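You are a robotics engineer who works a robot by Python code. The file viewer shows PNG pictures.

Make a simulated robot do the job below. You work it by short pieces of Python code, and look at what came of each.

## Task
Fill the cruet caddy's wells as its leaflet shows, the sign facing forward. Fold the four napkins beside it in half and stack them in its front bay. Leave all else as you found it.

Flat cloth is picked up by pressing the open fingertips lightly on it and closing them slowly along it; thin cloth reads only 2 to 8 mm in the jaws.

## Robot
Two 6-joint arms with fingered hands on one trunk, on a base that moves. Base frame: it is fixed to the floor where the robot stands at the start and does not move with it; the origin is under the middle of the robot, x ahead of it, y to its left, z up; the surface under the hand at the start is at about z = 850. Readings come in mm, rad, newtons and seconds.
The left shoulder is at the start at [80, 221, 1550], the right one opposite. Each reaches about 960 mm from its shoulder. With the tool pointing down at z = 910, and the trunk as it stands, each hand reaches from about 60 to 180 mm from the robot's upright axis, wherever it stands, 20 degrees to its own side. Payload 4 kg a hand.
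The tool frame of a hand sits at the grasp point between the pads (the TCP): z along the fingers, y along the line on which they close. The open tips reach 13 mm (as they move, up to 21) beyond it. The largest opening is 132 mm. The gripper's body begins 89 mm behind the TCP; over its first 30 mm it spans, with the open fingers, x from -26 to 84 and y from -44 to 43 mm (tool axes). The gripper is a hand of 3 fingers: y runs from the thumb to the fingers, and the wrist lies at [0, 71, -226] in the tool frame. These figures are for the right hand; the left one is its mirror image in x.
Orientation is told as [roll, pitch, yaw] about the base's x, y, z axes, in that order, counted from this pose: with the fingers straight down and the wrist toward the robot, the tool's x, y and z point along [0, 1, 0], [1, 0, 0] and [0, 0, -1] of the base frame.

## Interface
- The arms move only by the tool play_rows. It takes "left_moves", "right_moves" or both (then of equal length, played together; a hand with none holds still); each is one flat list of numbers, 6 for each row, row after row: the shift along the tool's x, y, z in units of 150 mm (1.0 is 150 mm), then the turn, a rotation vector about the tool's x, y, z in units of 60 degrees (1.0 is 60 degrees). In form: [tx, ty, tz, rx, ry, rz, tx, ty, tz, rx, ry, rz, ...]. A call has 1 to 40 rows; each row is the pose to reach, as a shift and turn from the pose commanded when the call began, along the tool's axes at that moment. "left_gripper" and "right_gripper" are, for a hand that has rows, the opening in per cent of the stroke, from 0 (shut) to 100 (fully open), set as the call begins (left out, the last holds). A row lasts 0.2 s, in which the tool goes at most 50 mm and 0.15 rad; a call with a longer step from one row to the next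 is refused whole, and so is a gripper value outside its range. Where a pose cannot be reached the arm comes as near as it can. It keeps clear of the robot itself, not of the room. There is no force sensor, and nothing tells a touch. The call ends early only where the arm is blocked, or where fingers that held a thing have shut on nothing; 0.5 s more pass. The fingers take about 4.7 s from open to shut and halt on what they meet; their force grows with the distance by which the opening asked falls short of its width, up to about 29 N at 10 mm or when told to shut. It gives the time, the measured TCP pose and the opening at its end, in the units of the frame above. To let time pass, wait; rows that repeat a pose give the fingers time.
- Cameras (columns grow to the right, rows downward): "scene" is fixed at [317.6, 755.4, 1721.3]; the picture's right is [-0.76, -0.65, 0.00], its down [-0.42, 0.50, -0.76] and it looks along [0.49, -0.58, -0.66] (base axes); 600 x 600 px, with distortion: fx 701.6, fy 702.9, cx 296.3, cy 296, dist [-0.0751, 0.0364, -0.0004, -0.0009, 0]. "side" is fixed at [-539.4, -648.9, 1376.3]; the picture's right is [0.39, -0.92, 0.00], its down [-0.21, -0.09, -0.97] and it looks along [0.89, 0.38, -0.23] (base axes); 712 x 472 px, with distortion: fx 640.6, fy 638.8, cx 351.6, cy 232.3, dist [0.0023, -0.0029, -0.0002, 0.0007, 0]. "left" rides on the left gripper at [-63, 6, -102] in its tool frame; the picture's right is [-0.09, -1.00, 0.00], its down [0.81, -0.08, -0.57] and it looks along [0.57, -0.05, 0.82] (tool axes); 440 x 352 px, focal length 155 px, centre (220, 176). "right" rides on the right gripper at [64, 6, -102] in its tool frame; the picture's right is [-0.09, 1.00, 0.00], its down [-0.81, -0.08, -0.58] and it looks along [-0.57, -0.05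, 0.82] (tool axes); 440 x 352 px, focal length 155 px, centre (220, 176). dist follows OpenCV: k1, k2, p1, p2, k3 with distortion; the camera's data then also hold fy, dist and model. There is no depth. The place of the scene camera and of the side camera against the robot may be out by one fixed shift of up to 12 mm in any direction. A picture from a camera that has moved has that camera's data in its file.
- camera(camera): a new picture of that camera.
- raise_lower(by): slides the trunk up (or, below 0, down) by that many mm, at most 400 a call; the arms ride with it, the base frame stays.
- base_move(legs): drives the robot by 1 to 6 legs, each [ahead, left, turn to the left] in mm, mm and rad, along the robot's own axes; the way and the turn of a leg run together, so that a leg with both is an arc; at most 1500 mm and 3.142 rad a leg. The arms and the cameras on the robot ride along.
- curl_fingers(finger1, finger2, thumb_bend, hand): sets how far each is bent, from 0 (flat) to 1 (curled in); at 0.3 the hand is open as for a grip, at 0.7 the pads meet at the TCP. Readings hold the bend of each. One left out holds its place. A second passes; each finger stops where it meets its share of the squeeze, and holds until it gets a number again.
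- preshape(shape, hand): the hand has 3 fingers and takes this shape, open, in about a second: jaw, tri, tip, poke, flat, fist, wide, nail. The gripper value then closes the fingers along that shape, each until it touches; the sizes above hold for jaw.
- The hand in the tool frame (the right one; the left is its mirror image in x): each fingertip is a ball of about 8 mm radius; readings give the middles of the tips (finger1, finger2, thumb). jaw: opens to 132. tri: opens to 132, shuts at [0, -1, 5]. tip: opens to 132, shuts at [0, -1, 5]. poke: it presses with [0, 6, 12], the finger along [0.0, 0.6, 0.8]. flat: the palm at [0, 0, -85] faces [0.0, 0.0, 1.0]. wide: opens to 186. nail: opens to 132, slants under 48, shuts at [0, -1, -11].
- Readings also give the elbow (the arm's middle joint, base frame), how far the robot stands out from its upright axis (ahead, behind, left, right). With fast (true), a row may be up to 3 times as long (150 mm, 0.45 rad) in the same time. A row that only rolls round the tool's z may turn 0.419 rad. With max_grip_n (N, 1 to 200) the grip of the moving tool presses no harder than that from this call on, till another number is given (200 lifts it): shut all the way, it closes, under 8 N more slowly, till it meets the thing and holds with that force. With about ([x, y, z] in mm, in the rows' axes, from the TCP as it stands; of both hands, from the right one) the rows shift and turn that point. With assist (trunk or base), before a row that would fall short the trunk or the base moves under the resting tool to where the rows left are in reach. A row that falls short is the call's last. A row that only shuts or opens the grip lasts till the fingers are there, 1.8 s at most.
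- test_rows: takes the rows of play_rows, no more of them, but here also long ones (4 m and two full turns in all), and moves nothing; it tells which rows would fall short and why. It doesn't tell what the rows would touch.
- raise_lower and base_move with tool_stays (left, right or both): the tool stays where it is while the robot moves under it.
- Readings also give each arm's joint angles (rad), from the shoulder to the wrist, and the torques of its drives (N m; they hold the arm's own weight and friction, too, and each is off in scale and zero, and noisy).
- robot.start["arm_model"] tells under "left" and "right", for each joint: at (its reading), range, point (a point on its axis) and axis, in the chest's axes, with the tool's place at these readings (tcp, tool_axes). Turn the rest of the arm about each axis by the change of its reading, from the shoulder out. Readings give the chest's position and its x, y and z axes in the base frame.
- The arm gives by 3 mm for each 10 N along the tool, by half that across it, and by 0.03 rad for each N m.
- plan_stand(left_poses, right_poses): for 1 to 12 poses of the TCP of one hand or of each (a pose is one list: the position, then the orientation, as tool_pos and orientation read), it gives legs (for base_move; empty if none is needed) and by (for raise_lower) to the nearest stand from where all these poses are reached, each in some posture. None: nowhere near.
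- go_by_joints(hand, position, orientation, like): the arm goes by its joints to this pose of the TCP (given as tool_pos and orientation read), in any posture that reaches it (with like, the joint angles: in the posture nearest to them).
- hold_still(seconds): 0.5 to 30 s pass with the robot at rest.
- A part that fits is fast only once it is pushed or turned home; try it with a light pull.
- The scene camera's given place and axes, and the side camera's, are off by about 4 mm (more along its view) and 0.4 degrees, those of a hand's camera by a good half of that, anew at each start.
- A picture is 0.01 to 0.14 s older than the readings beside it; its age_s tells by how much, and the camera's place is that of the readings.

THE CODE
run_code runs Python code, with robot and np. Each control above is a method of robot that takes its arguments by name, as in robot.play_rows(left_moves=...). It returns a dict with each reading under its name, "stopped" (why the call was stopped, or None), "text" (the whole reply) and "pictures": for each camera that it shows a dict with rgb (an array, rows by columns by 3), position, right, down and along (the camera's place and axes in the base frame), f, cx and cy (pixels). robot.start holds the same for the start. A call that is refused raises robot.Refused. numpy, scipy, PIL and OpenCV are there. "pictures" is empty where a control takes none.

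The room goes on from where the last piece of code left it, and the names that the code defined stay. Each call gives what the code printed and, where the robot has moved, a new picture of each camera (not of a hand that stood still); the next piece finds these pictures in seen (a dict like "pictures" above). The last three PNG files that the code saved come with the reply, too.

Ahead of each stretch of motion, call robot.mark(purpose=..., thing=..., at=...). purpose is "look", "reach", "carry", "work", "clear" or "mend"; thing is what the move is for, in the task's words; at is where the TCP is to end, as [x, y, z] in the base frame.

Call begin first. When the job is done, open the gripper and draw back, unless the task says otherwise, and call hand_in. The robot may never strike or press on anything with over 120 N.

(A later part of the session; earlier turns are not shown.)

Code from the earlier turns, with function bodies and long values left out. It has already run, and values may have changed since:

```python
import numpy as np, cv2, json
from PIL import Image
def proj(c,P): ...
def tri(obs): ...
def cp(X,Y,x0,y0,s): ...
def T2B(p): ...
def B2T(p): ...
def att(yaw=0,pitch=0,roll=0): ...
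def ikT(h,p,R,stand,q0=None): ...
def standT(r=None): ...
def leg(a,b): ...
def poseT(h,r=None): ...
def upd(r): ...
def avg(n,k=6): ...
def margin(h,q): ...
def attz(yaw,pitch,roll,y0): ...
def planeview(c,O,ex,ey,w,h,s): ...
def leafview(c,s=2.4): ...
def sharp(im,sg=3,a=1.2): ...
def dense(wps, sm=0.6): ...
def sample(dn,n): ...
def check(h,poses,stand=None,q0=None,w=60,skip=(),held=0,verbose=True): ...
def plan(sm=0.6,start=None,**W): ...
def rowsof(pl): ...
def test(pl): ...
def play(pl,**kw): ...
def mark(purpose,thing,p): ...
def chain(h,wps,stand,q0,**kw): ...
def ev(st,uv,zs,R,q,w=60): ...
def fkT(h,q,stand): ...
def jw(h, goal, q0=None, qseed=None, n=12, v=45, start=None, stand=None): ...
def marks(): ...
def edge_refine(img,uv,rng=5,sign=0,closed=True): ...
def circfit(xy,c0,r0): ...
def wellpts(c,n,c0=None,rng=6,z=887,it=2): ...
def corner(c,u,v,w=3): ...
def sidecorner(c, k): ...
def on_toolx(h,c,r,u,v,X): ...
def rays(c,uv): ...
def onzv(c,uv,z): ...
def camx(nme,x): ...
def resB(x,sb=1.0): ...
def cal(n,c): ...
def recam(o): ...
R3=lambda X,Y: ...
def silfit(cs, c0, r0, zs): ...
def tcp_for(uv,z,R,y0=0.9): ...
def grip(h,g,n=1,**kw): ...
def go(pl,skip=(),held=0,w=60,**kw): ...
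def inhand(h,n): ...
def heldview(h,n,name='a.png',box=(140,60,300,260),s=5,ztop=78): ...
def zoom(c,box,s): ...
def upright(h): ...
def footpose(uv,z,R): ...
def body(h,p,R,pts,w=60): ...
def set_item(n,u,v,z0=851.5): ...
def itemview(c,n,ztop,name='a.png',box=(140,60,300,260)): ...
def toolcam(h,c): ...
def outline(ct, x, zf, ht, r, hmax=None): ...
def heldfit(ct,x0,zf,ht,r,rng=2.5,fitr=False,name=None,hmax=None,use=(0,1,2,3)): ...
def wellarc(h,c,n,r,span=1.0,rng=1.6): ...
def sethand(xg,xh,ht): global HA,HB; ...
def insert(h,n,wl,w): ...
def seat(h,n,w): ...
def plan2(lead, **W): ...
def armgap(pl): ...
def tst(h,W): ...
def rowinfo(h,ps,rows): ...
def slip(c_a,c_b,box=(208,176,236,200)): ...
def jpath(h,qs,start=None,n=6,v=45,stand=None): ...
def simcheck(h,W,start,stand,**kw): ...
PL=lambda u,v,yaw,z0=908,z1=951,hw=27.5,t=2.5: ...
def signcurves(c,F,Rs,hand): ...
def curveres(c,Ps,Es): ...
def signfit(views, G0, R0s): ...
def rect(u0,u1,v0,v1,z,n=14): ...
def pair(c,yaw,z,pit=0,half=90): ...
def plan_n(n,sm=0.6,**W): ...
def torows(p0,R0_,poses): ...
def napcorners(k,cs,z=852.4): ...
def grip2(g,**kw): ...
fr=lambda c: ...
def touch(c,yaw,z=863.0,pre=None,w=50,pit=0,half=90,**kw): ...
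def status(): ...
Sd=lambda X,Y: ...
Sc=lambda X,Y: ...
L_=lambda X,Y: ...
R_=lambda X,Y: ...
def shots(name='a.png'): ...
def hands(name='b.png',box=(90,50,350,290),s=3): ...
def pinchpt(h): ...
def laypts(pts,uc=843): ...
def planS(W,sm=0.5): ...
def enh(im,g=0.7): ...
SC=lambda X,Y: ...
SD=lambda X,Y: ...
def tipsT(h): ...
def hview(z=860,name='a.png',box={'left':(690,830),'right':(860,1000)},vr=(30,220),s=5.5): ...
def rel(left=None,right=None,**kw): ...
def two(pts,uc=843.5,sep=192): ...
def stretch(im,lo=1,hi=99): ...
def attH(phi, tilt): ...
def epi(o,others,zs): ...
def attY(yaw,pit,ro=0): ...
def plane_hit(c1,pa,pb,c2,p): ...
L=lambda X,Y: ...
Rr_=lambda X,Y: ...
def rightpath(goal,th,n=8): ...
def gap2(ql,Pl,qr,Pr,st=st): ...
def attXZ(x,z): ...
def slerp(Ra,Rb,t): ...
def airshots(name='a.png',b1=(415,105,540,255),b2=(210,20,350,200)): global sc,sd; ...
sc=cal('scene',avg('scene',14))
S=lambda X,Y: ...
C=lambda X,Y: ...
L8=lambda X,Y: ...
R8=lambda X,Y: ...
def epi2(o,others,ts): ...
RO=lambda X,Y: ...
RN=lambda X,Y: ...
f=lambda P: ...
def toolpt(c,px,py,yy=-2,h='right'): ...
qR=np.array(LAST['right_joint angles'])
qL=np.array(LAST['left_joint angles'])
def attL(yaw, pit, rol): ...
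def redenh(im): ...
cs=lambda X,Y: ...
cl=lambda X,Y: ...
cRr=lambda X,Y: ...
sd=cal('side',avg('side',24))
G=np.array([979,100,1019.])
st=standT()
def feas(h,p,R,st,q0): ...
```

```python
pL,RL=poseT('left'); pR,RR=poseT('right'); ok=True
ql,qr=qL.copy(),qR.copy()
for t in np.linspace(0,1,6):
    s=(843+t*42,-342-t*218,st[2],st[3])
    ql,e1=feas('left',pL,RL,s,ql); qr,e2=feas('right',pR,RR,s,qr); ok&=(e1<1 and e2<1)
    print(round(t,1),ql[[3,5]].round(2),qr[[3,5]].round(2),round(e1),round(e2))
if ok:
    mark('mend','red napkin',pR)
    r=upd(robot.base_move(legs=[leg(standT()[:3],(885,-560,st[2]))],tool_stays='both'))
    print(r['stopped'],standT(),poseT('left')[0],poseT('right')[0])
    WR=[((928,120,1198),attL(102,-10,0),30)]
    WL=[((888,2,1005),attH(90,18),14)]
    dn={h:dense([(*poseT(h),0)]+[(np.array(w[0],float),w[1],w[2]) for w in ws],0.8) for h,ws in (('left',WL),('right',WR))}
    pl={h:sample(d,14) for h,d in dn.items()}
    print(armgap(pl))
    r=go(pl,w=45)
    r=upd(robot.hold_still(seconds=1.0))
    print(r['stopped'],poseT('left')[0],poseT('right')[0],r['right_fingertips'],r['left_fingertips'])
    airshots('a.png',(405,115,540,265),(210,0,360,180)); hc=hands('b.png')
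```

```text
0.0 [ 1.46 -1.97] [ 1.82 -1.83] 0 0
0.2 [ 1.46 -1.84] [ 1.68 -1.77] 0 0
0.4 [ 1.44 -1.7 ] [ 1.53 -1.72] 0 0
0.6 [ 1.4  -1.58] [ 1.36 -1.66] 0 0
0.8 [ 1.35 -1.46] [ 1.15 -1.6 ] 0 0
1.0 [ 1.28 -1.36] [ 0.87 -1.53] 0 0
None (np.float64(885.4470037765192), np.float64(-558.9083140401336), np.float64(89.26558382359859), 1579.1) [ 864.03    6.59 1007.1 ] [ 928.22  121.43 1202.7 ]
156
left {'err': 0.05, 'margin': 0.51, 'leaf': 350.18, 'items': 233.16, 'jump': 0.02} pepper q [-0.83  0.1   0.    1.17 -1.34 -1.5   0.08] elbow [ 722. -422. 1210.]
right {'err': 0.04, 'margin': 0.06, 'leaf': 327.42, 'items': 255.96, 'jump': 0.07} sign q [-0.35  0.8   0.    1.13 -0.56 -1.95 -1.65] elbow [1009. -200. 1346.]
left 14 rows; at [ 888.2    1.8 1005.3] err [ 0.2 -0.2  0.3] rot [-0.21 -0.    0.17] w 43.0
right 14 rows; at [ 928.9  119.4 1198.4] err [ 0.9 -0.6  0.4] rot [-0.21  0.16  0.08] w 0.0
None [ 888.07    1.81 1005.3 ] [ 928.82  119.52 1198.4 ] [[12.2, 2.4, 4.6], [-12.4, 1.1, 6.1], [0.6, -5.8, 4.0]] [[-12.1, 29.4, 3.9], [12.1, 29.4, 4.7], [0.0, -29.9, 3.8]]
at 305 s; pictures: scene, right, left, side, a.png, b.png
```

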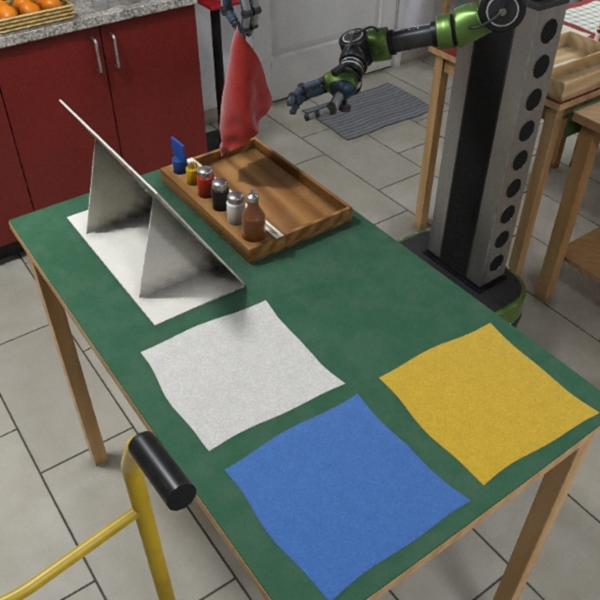

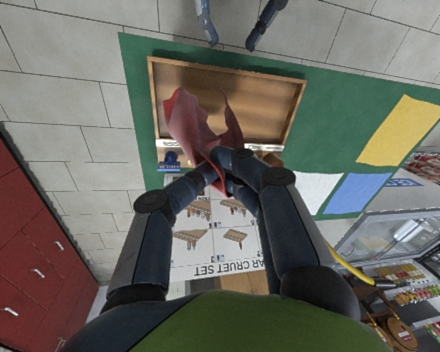

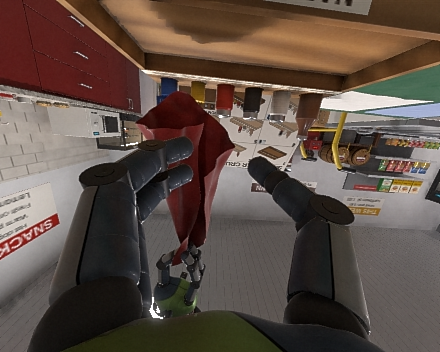

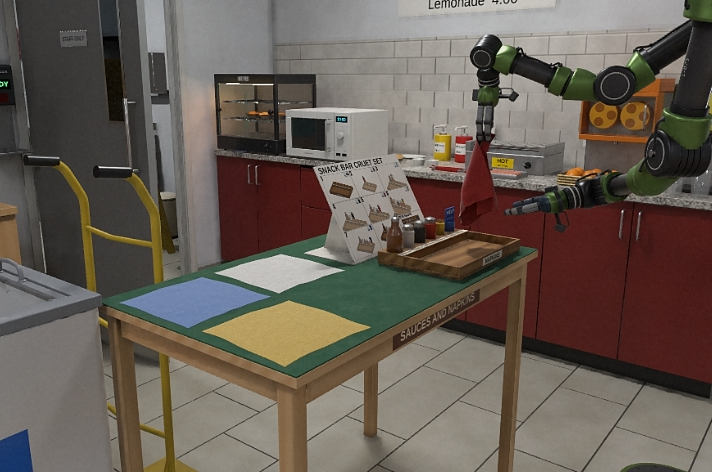

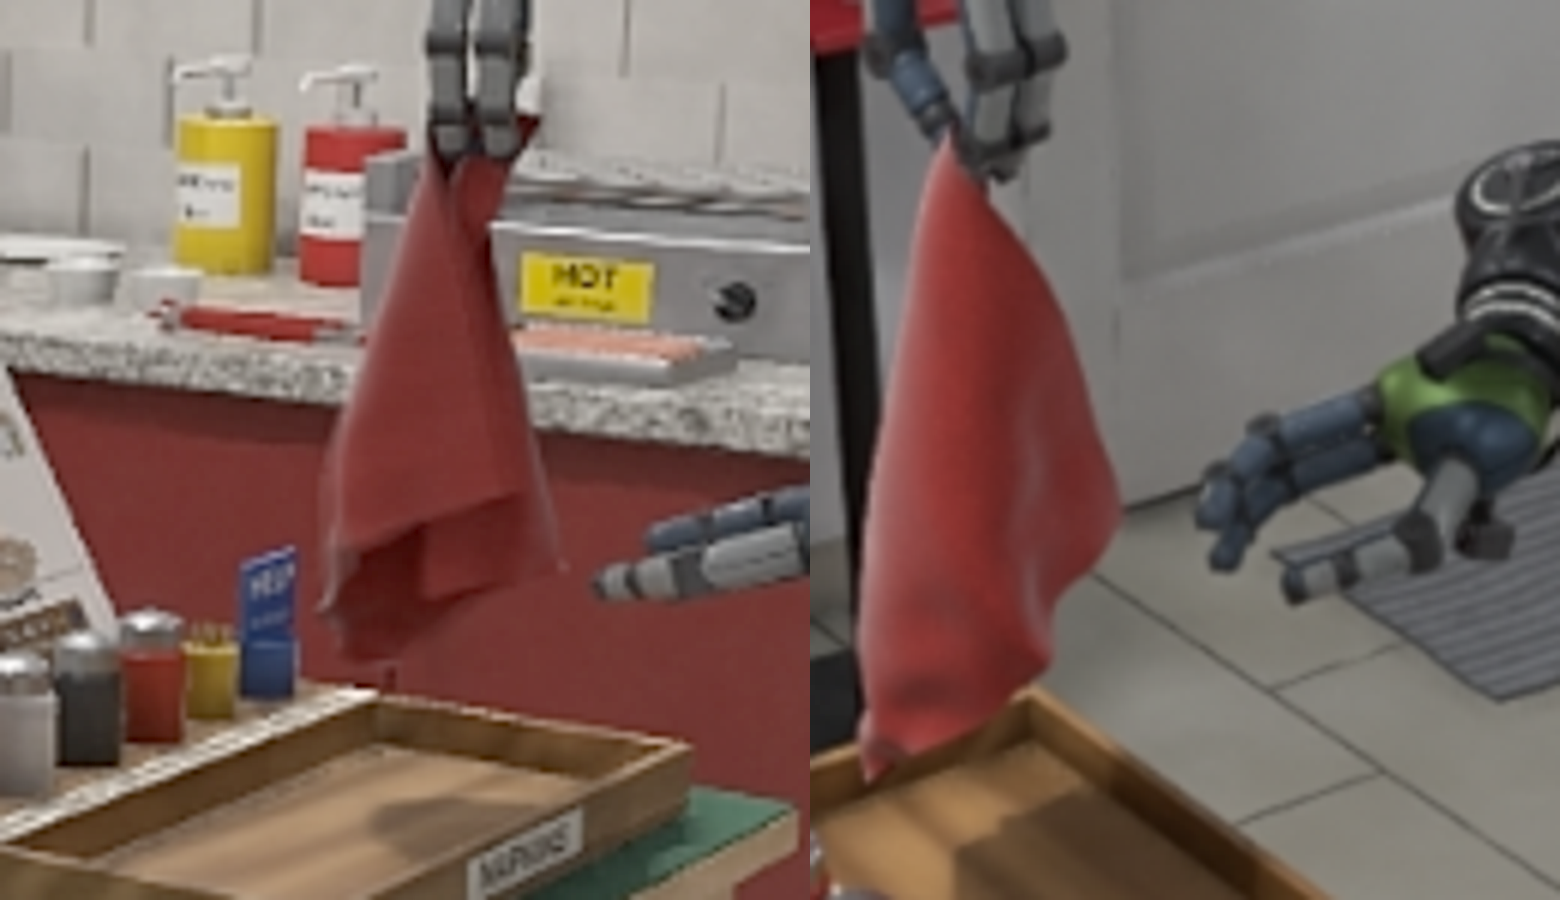

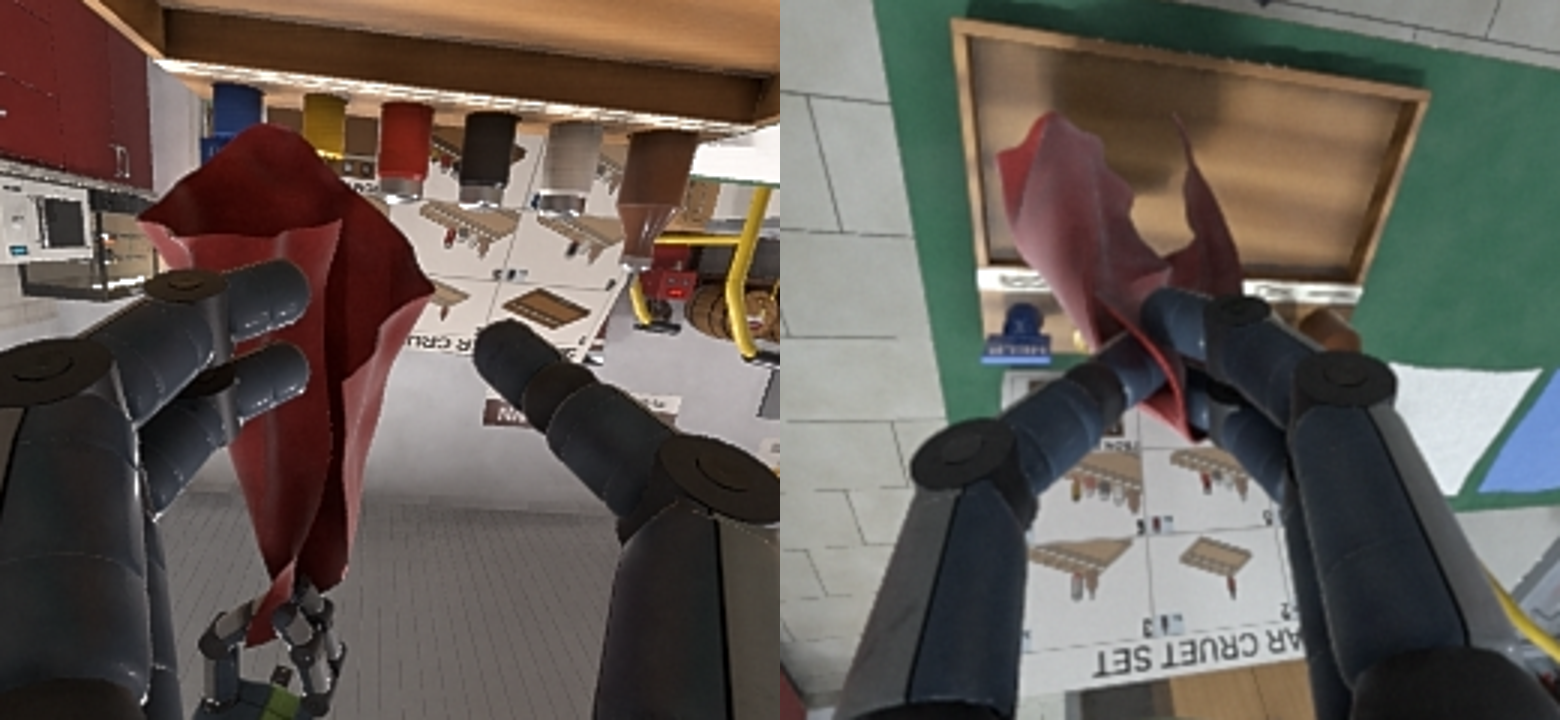

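```python
c3=lambda X,Y:cp(X,Y,90,50,3); s6=lambda X,Y:cp(X,Y,405,115,6)
P,e=tri([(hc[0],*c3(343,380)),(hc[1],*c3(395,112)),(sd,*s6(520,495)),(sc,*cp(312,513,210,0,5))]); P=B2T(P); print(P.round(1),e)
P2,e=tri([(hc[0],*c3(343,380)),(hc[1],*c3(395,112))]); print(B2T(P2).round(1),e)
for y in [(343,380),(365,362),(383,325),(405,305),(433,293)]:
    print('bottom',plane_hit(sd,s6(520,495),s6(345,550),hc[0],c3(*y)).round(1))
for y in [(343,380),(343,420),(343,470),(347,520)]:
    print('edge',plane_hit(sd,s6(520,495),s6(470,300),hc[0],c3(*y)).round(1))
S,e=tri([(hc[0],*c3(140,222)),(hc[1],*c3(218,152)),(sd,*s6(565,568))]); print('S?',B2T(S).round(1),e)
S,e=tri([(hc[0],*c3(340,220)),(sd,*s6(425,598))]); print('fold',B2T(S).round(1),e)
cL=cal('left',avg('left',8)); cR=cal('right',avg('right',8))
Image.fromarray(np.hstack([redenh(zoom(cL,(180,110,250,250),7)),enh(zoom(cR,(175,75,255,215),7),0.8)])).save('a.png')
```

```text
[ 901.7   70.4 1034.6] [1.8, 2.6, 6.1, 2.9]
[ 902.9   67.9 1035. ] [0.2, 0.2]
bottom [ 903.    66.9 1034.6]
bottom [ 894.7   79.  1029.6]
bottom [ 887.5  106.7 1018.1]
bottom [ 876.4  125.7 1010.2]
bottom [ 860.8  139.9 1004.3]
edge [ 903.6   79.7 1038.7]
edge [ 902.8   86.6 1060.1]
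edge [ 901.6   96.6 1091.1]
edge [ 897.9  106.8 1126.8]
S? [997.6  99.7 979.4] [2.9, 3.6, 5.3]
fold [912.2 128.  971.9] [0.0, 0.0]
at 305 s; pictures: a.png
```

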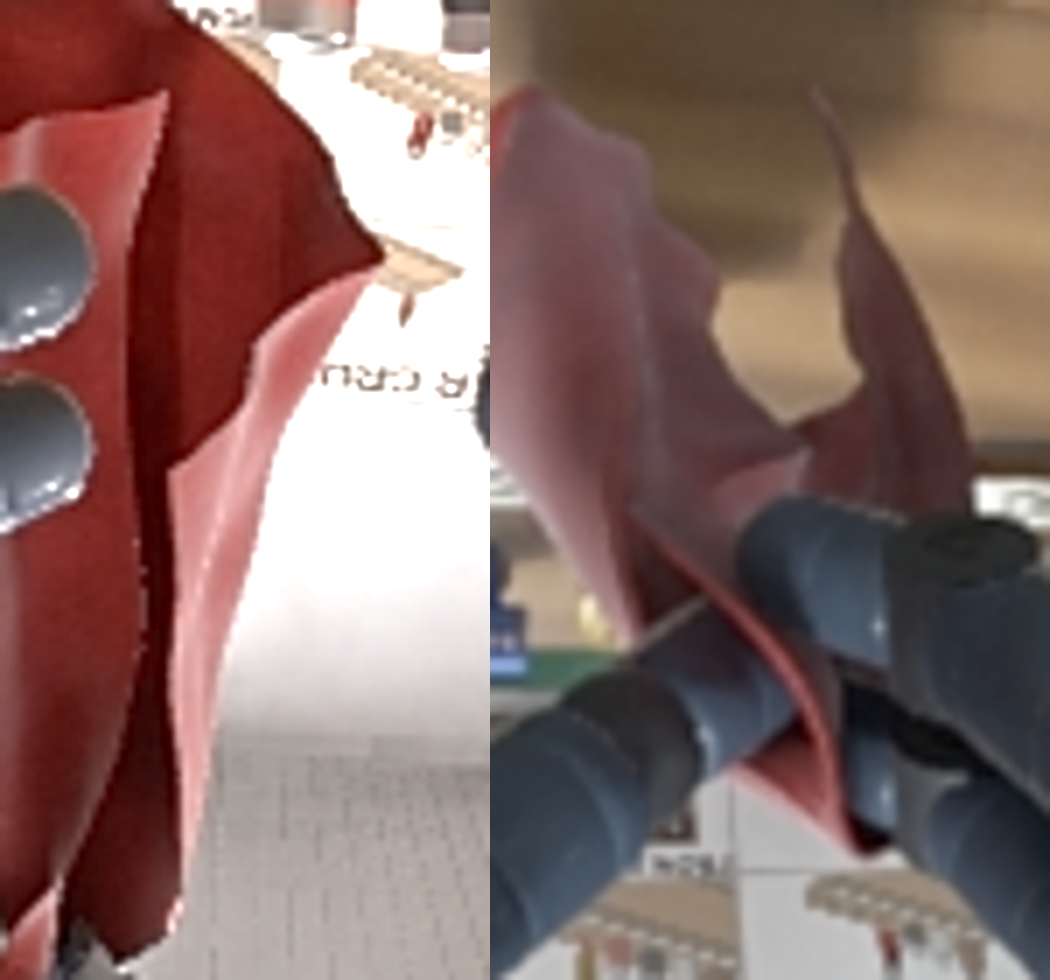

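```python
RG=attH(100,20); G=np.array([896.5,90,1052.]); pre=G-RG[:,2]*42+[2,0,-3]
pl=plan(sm=0.5,left=[(pre,RG,25),(G,RG,12)])
print(len(pl['left']),armgap(pl))
mark('mend','red napkin',G)
r=go(pl,w=30,left_gripper=21)
print(r['stopped'],poseT('left')[0],r['left_fingertips'])
airshots('a.png',(405,115,540,265),(210,0,360,180)); hc=hands('b.png')
```

```text
8 94
left {'err': 0.04, 'margin': 0.35, 'leaf': 295.61, 'items': 175.55, 'jump': 0.06} paprika q [-0.73  0.38  0.    0.95 -1.29 -1.58  0.02] elbow [ 784. -345. 1246.]
left 8 rows; at [ 897.5   89.3 1052.2] err [ 1.  -0.7  0.2] rot [ 0.32 -0.06  0.08] w 27.2
None [ 897.54   89.3  1052.2 ] [[-12.1, 22.6, 5.6], [11.7, 21.5, 4.3], [-1.3, -23.2, 4.1]]
at 308 s; pictures: scene, left, side, a.png, b.png
```

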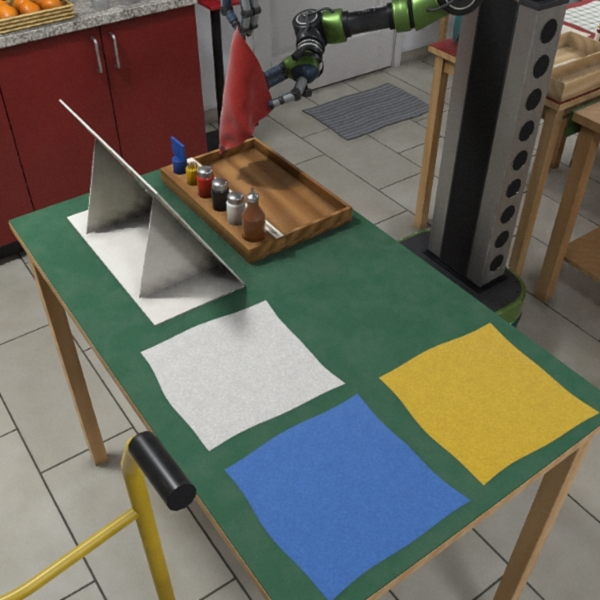

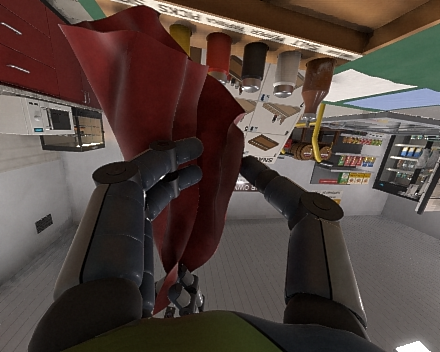

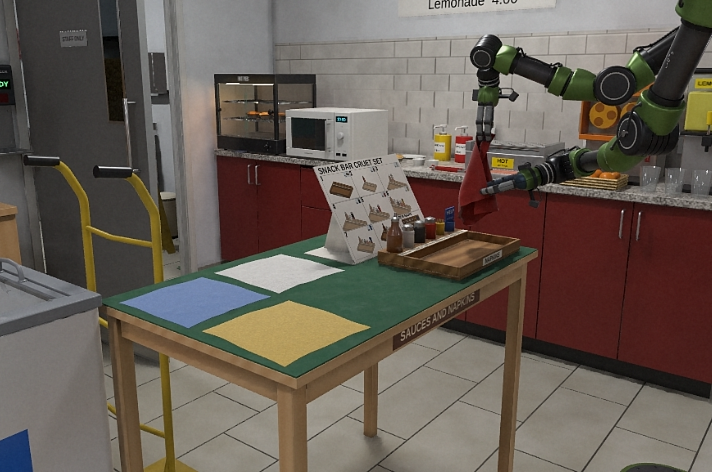

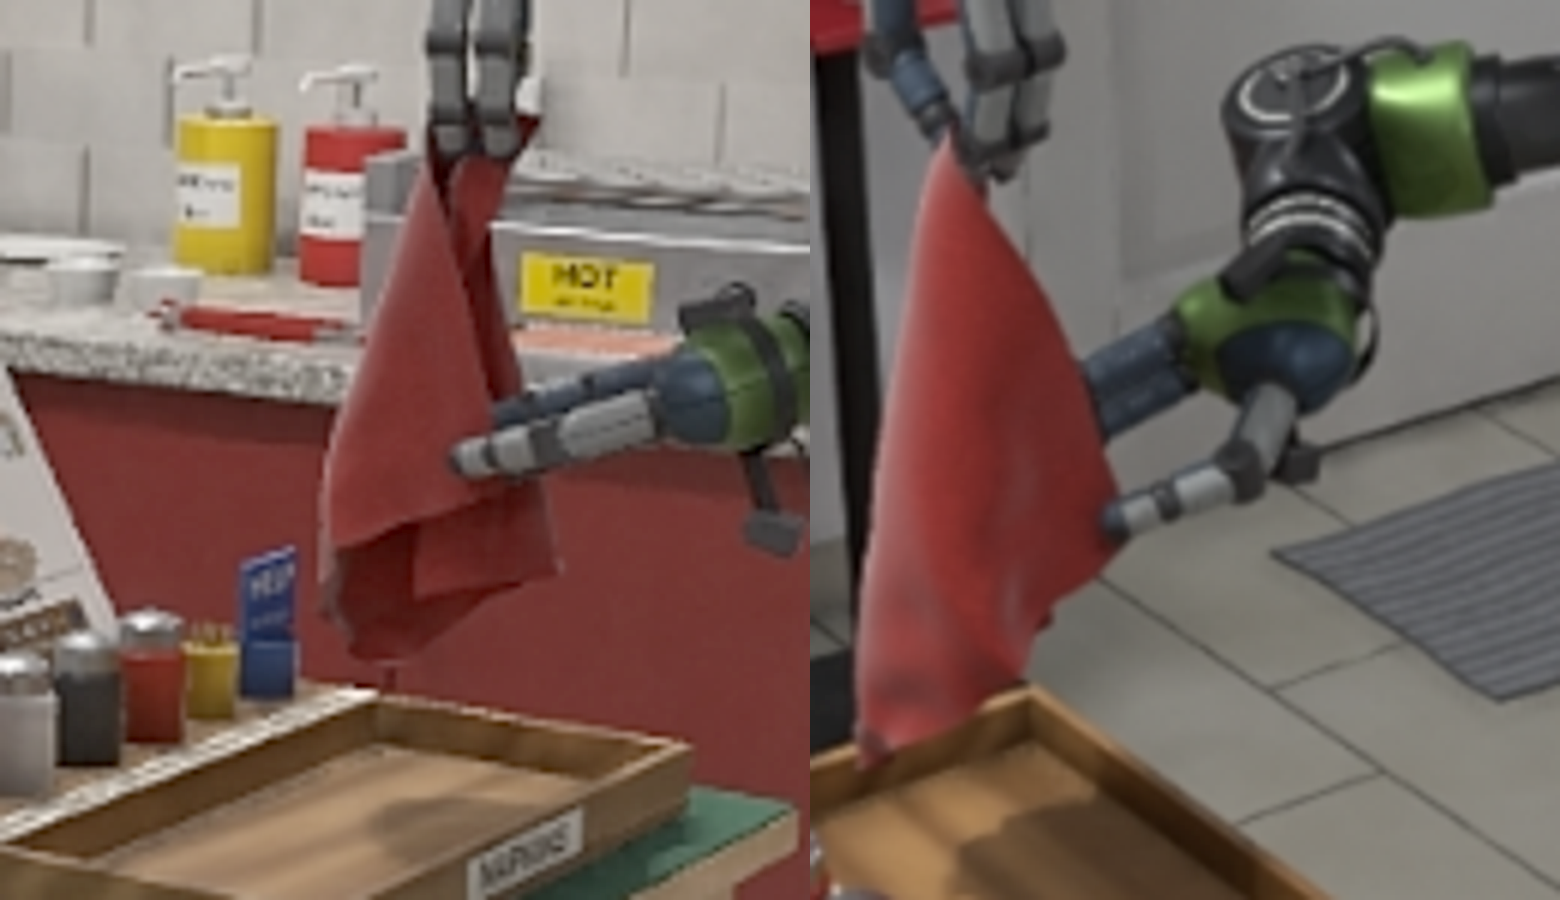

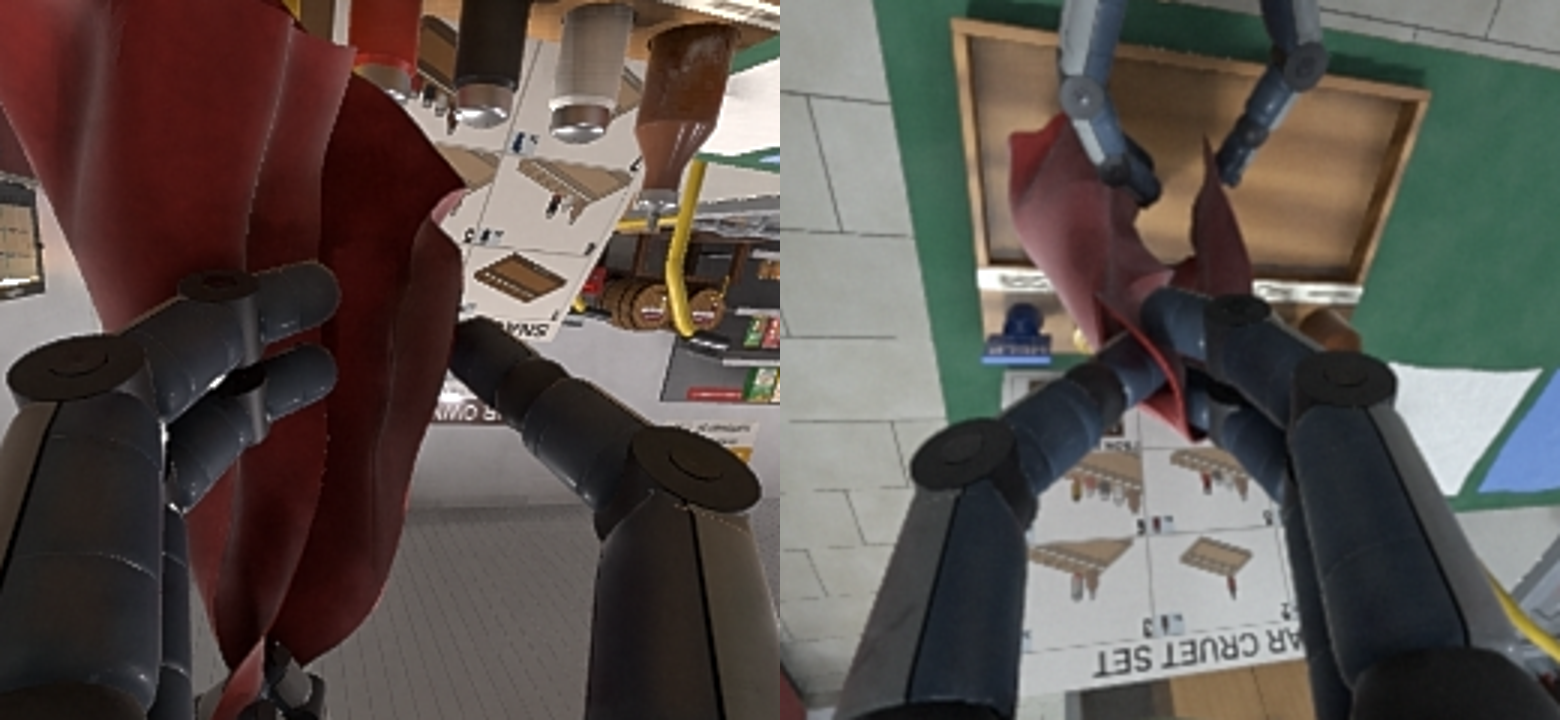

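```python
cL=cal('left',avg('left',8)); cR=cal('right',avg('right',8))
Image.fromarray(np.hstack([redenh(zoom(cL,(190,100,270,220),8)),enh(zoom(cR,(190,70,270,190),8),0.8)])).save('a.png')
P2,e=tri([(hc[0],*c3(463,257)),(hc[1],*c3(427,135))]); P2=B2T(P2); print(P2.round(1),e)
pL,RL=poseT('left'); print('tool',(RL.T@(P2-pL)).round(1)); print(tipsT('left').round(1))
for t in tipsT('left'): print((proj(cR,T2B(t))[0]-[190,70]+.5)*8+[640,0],(proj(cL,T2B(t))[0]-[190,100]+.5)*8)
```

```text
[ 884.    77.7 1027.9] [1.6, 1.6]
tool [-25.9 -15.4  -0.3]
[[ 919.6   94.4 1039. ]
 [ 917.3  100.9 1061.8]
 [ 874.1   88.6 1049.5]]
[800.47 283.89] [ 13.32 374.99]
[825.08 344.09] [ 25.01 594.63]
[1038.47  283.81] [478.12 522.52]
at 308 s; pictures: a.png
```

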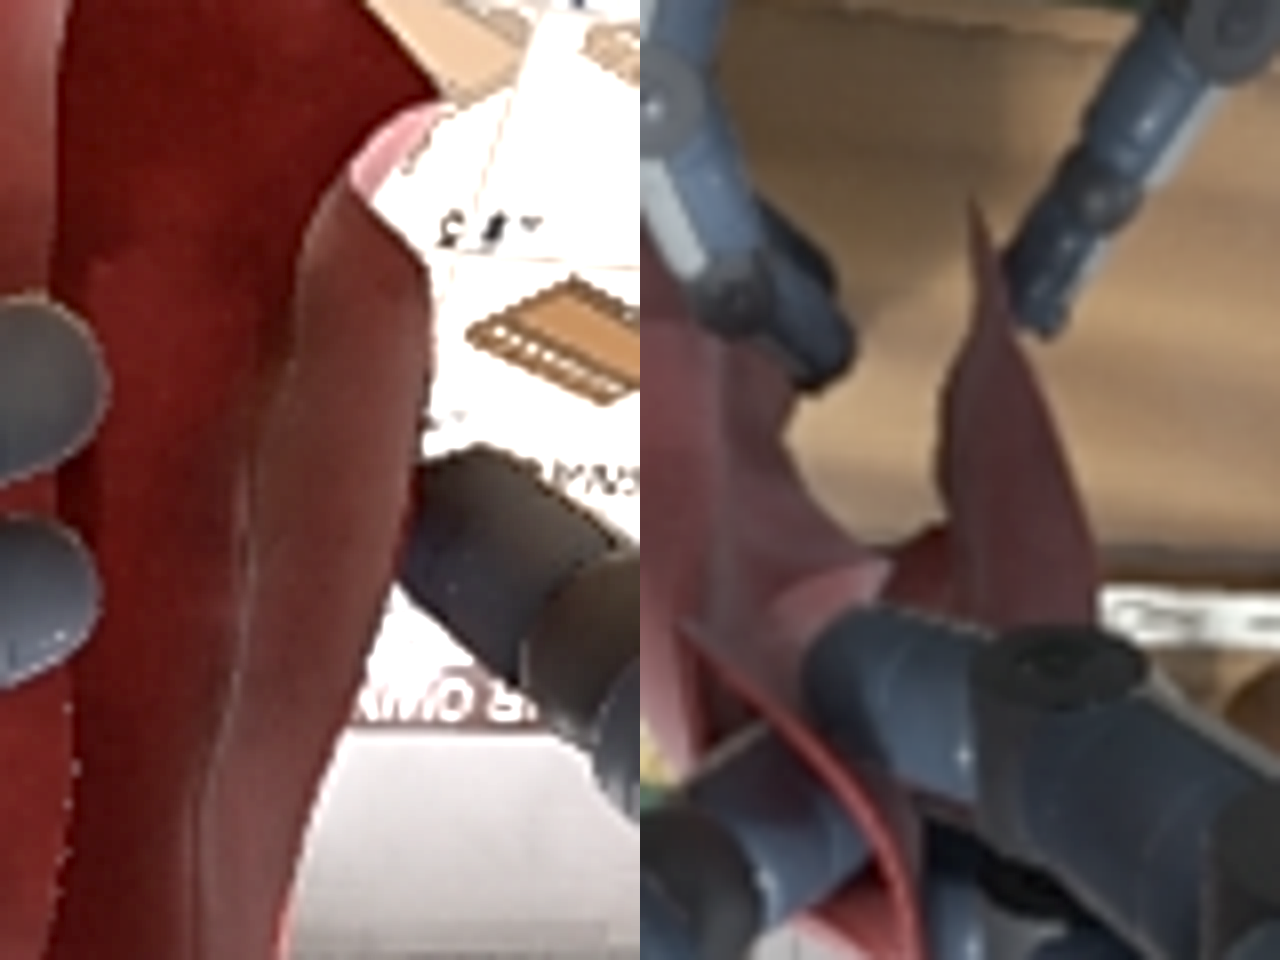

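```python
pL,RL=poseT('left'); x,y,z=RL.T
d1=-7*y+1*z; d2=-9*y+9*z-x; d3=-9*y+16*z-2*x
mark('mend','red napkin',pL+d3)
r=rel(left=[d1,d2,d3])
cL=cal('left',avg('left',8)); cR=cal('right',avg('right',8))
Image.fromarray(np.hstack([redenh(zoom(cL,(180,100,270,220),8)),enh(zoom(cR,(190,70,270,190),8),0.8)])).save('b.png')
airshots('a.png',(405,115,540,265),(210,0,360,180))
```

```text
left [ 885.6  102.2 1044.4] w 27.2 tips [[-12.1, 22.6, 5.6], [11.7, 21.5, 4.3], [-1.3, -23.2, 4.1]] tq [ 0.9 16.7  0.1  6.5 -0.9 -0.1  0.1]
at 311 s; pictures: scene, left, side, b.png, a.png
```

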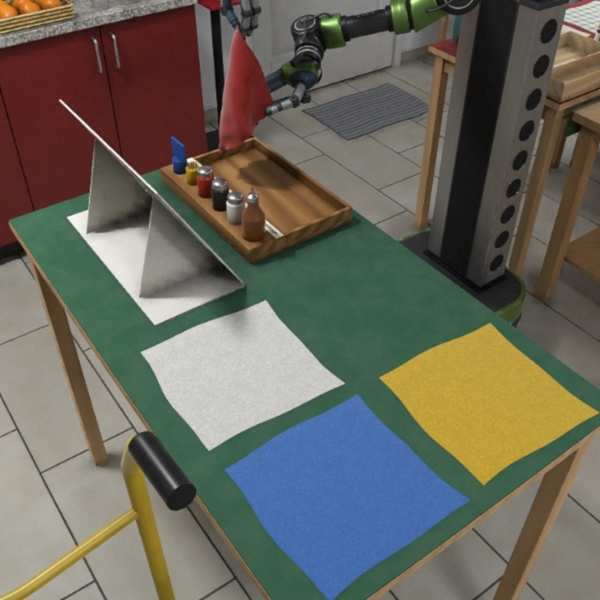

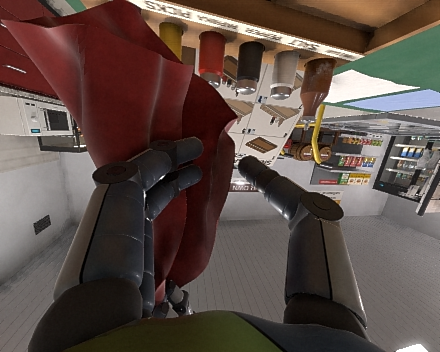

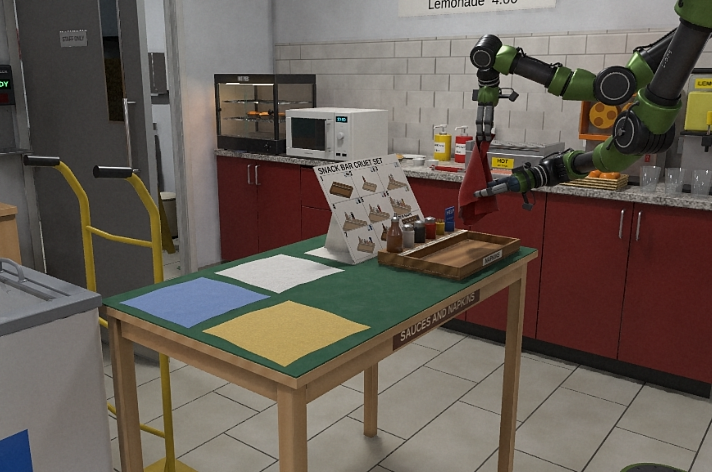

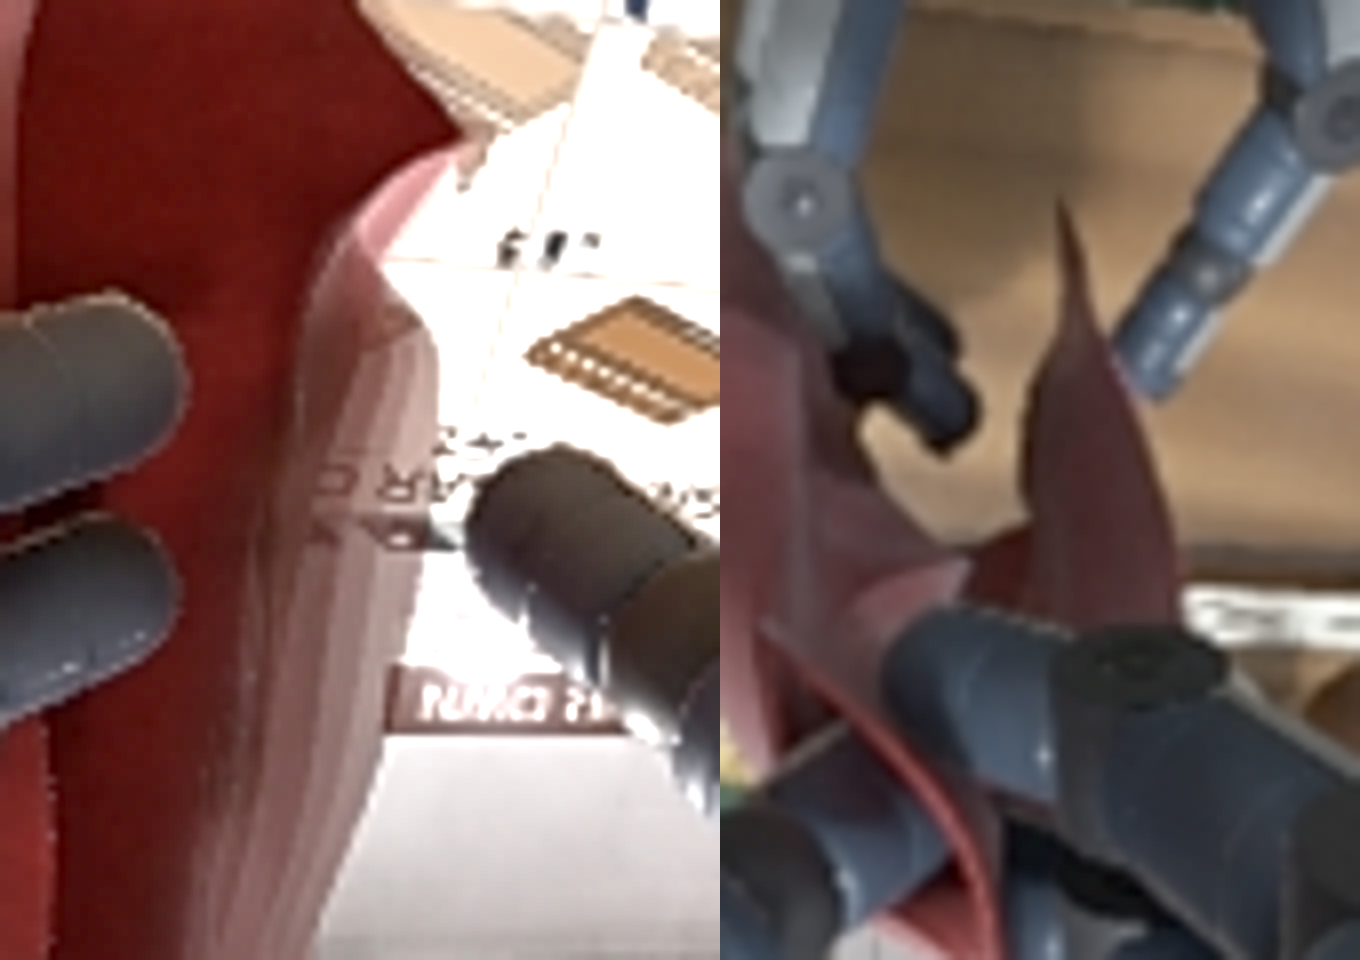

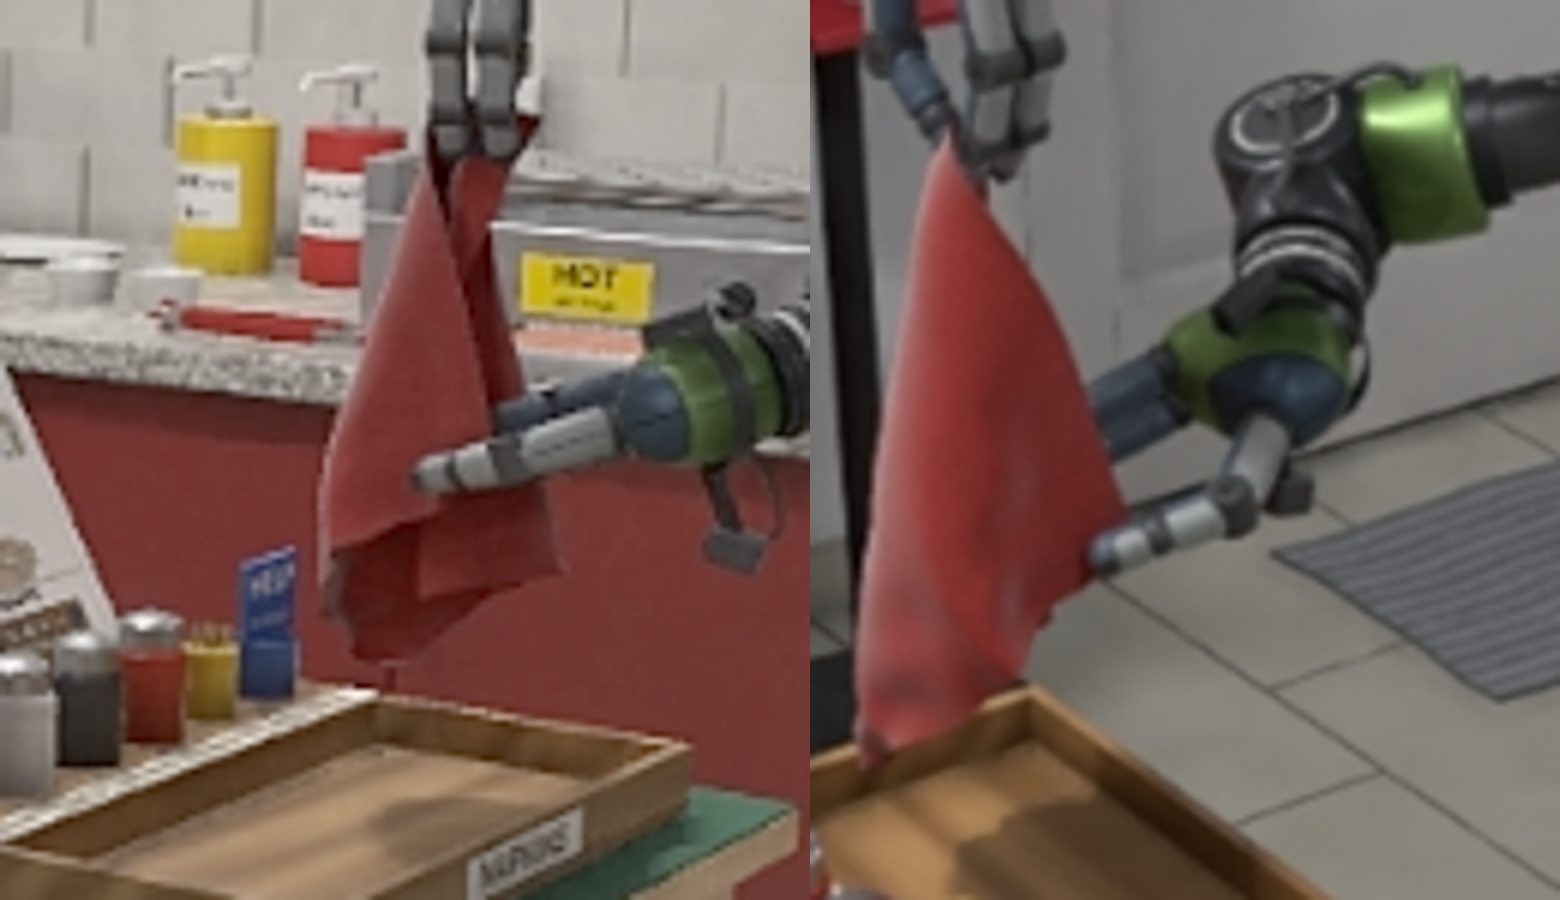

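```python
mark('mend','red napkin',poseT('left')[0])
r=rel(left=[[0,0,0]],left_gripper=0,max_grip_n=20)
print(r['left_width'],r['left_fingertips'],r['left_bend'])
airshots('a.png',(405,115,540,265),(210,0,360,180)); hc=hands('b.png')
```

```text
left [ 885.4  102.  1044.7] w 0.0 tips [[-11.4, 4.6, 6.8], [11.9, 4.7, 7.0], [0.2, -8.4, 6.6]] tq [ 0.6 16.8 -0.   6.3 -1.  -0.2  0.1]
0.0 [[-11.4, 4.6, 6.8], [11.9, 4.7, 7.0], [0.2, -8.4, 6.6]] [0.7, 0.7, 0.7]
at 313 s; pictures: scene, left, side, a.png, b.png
```

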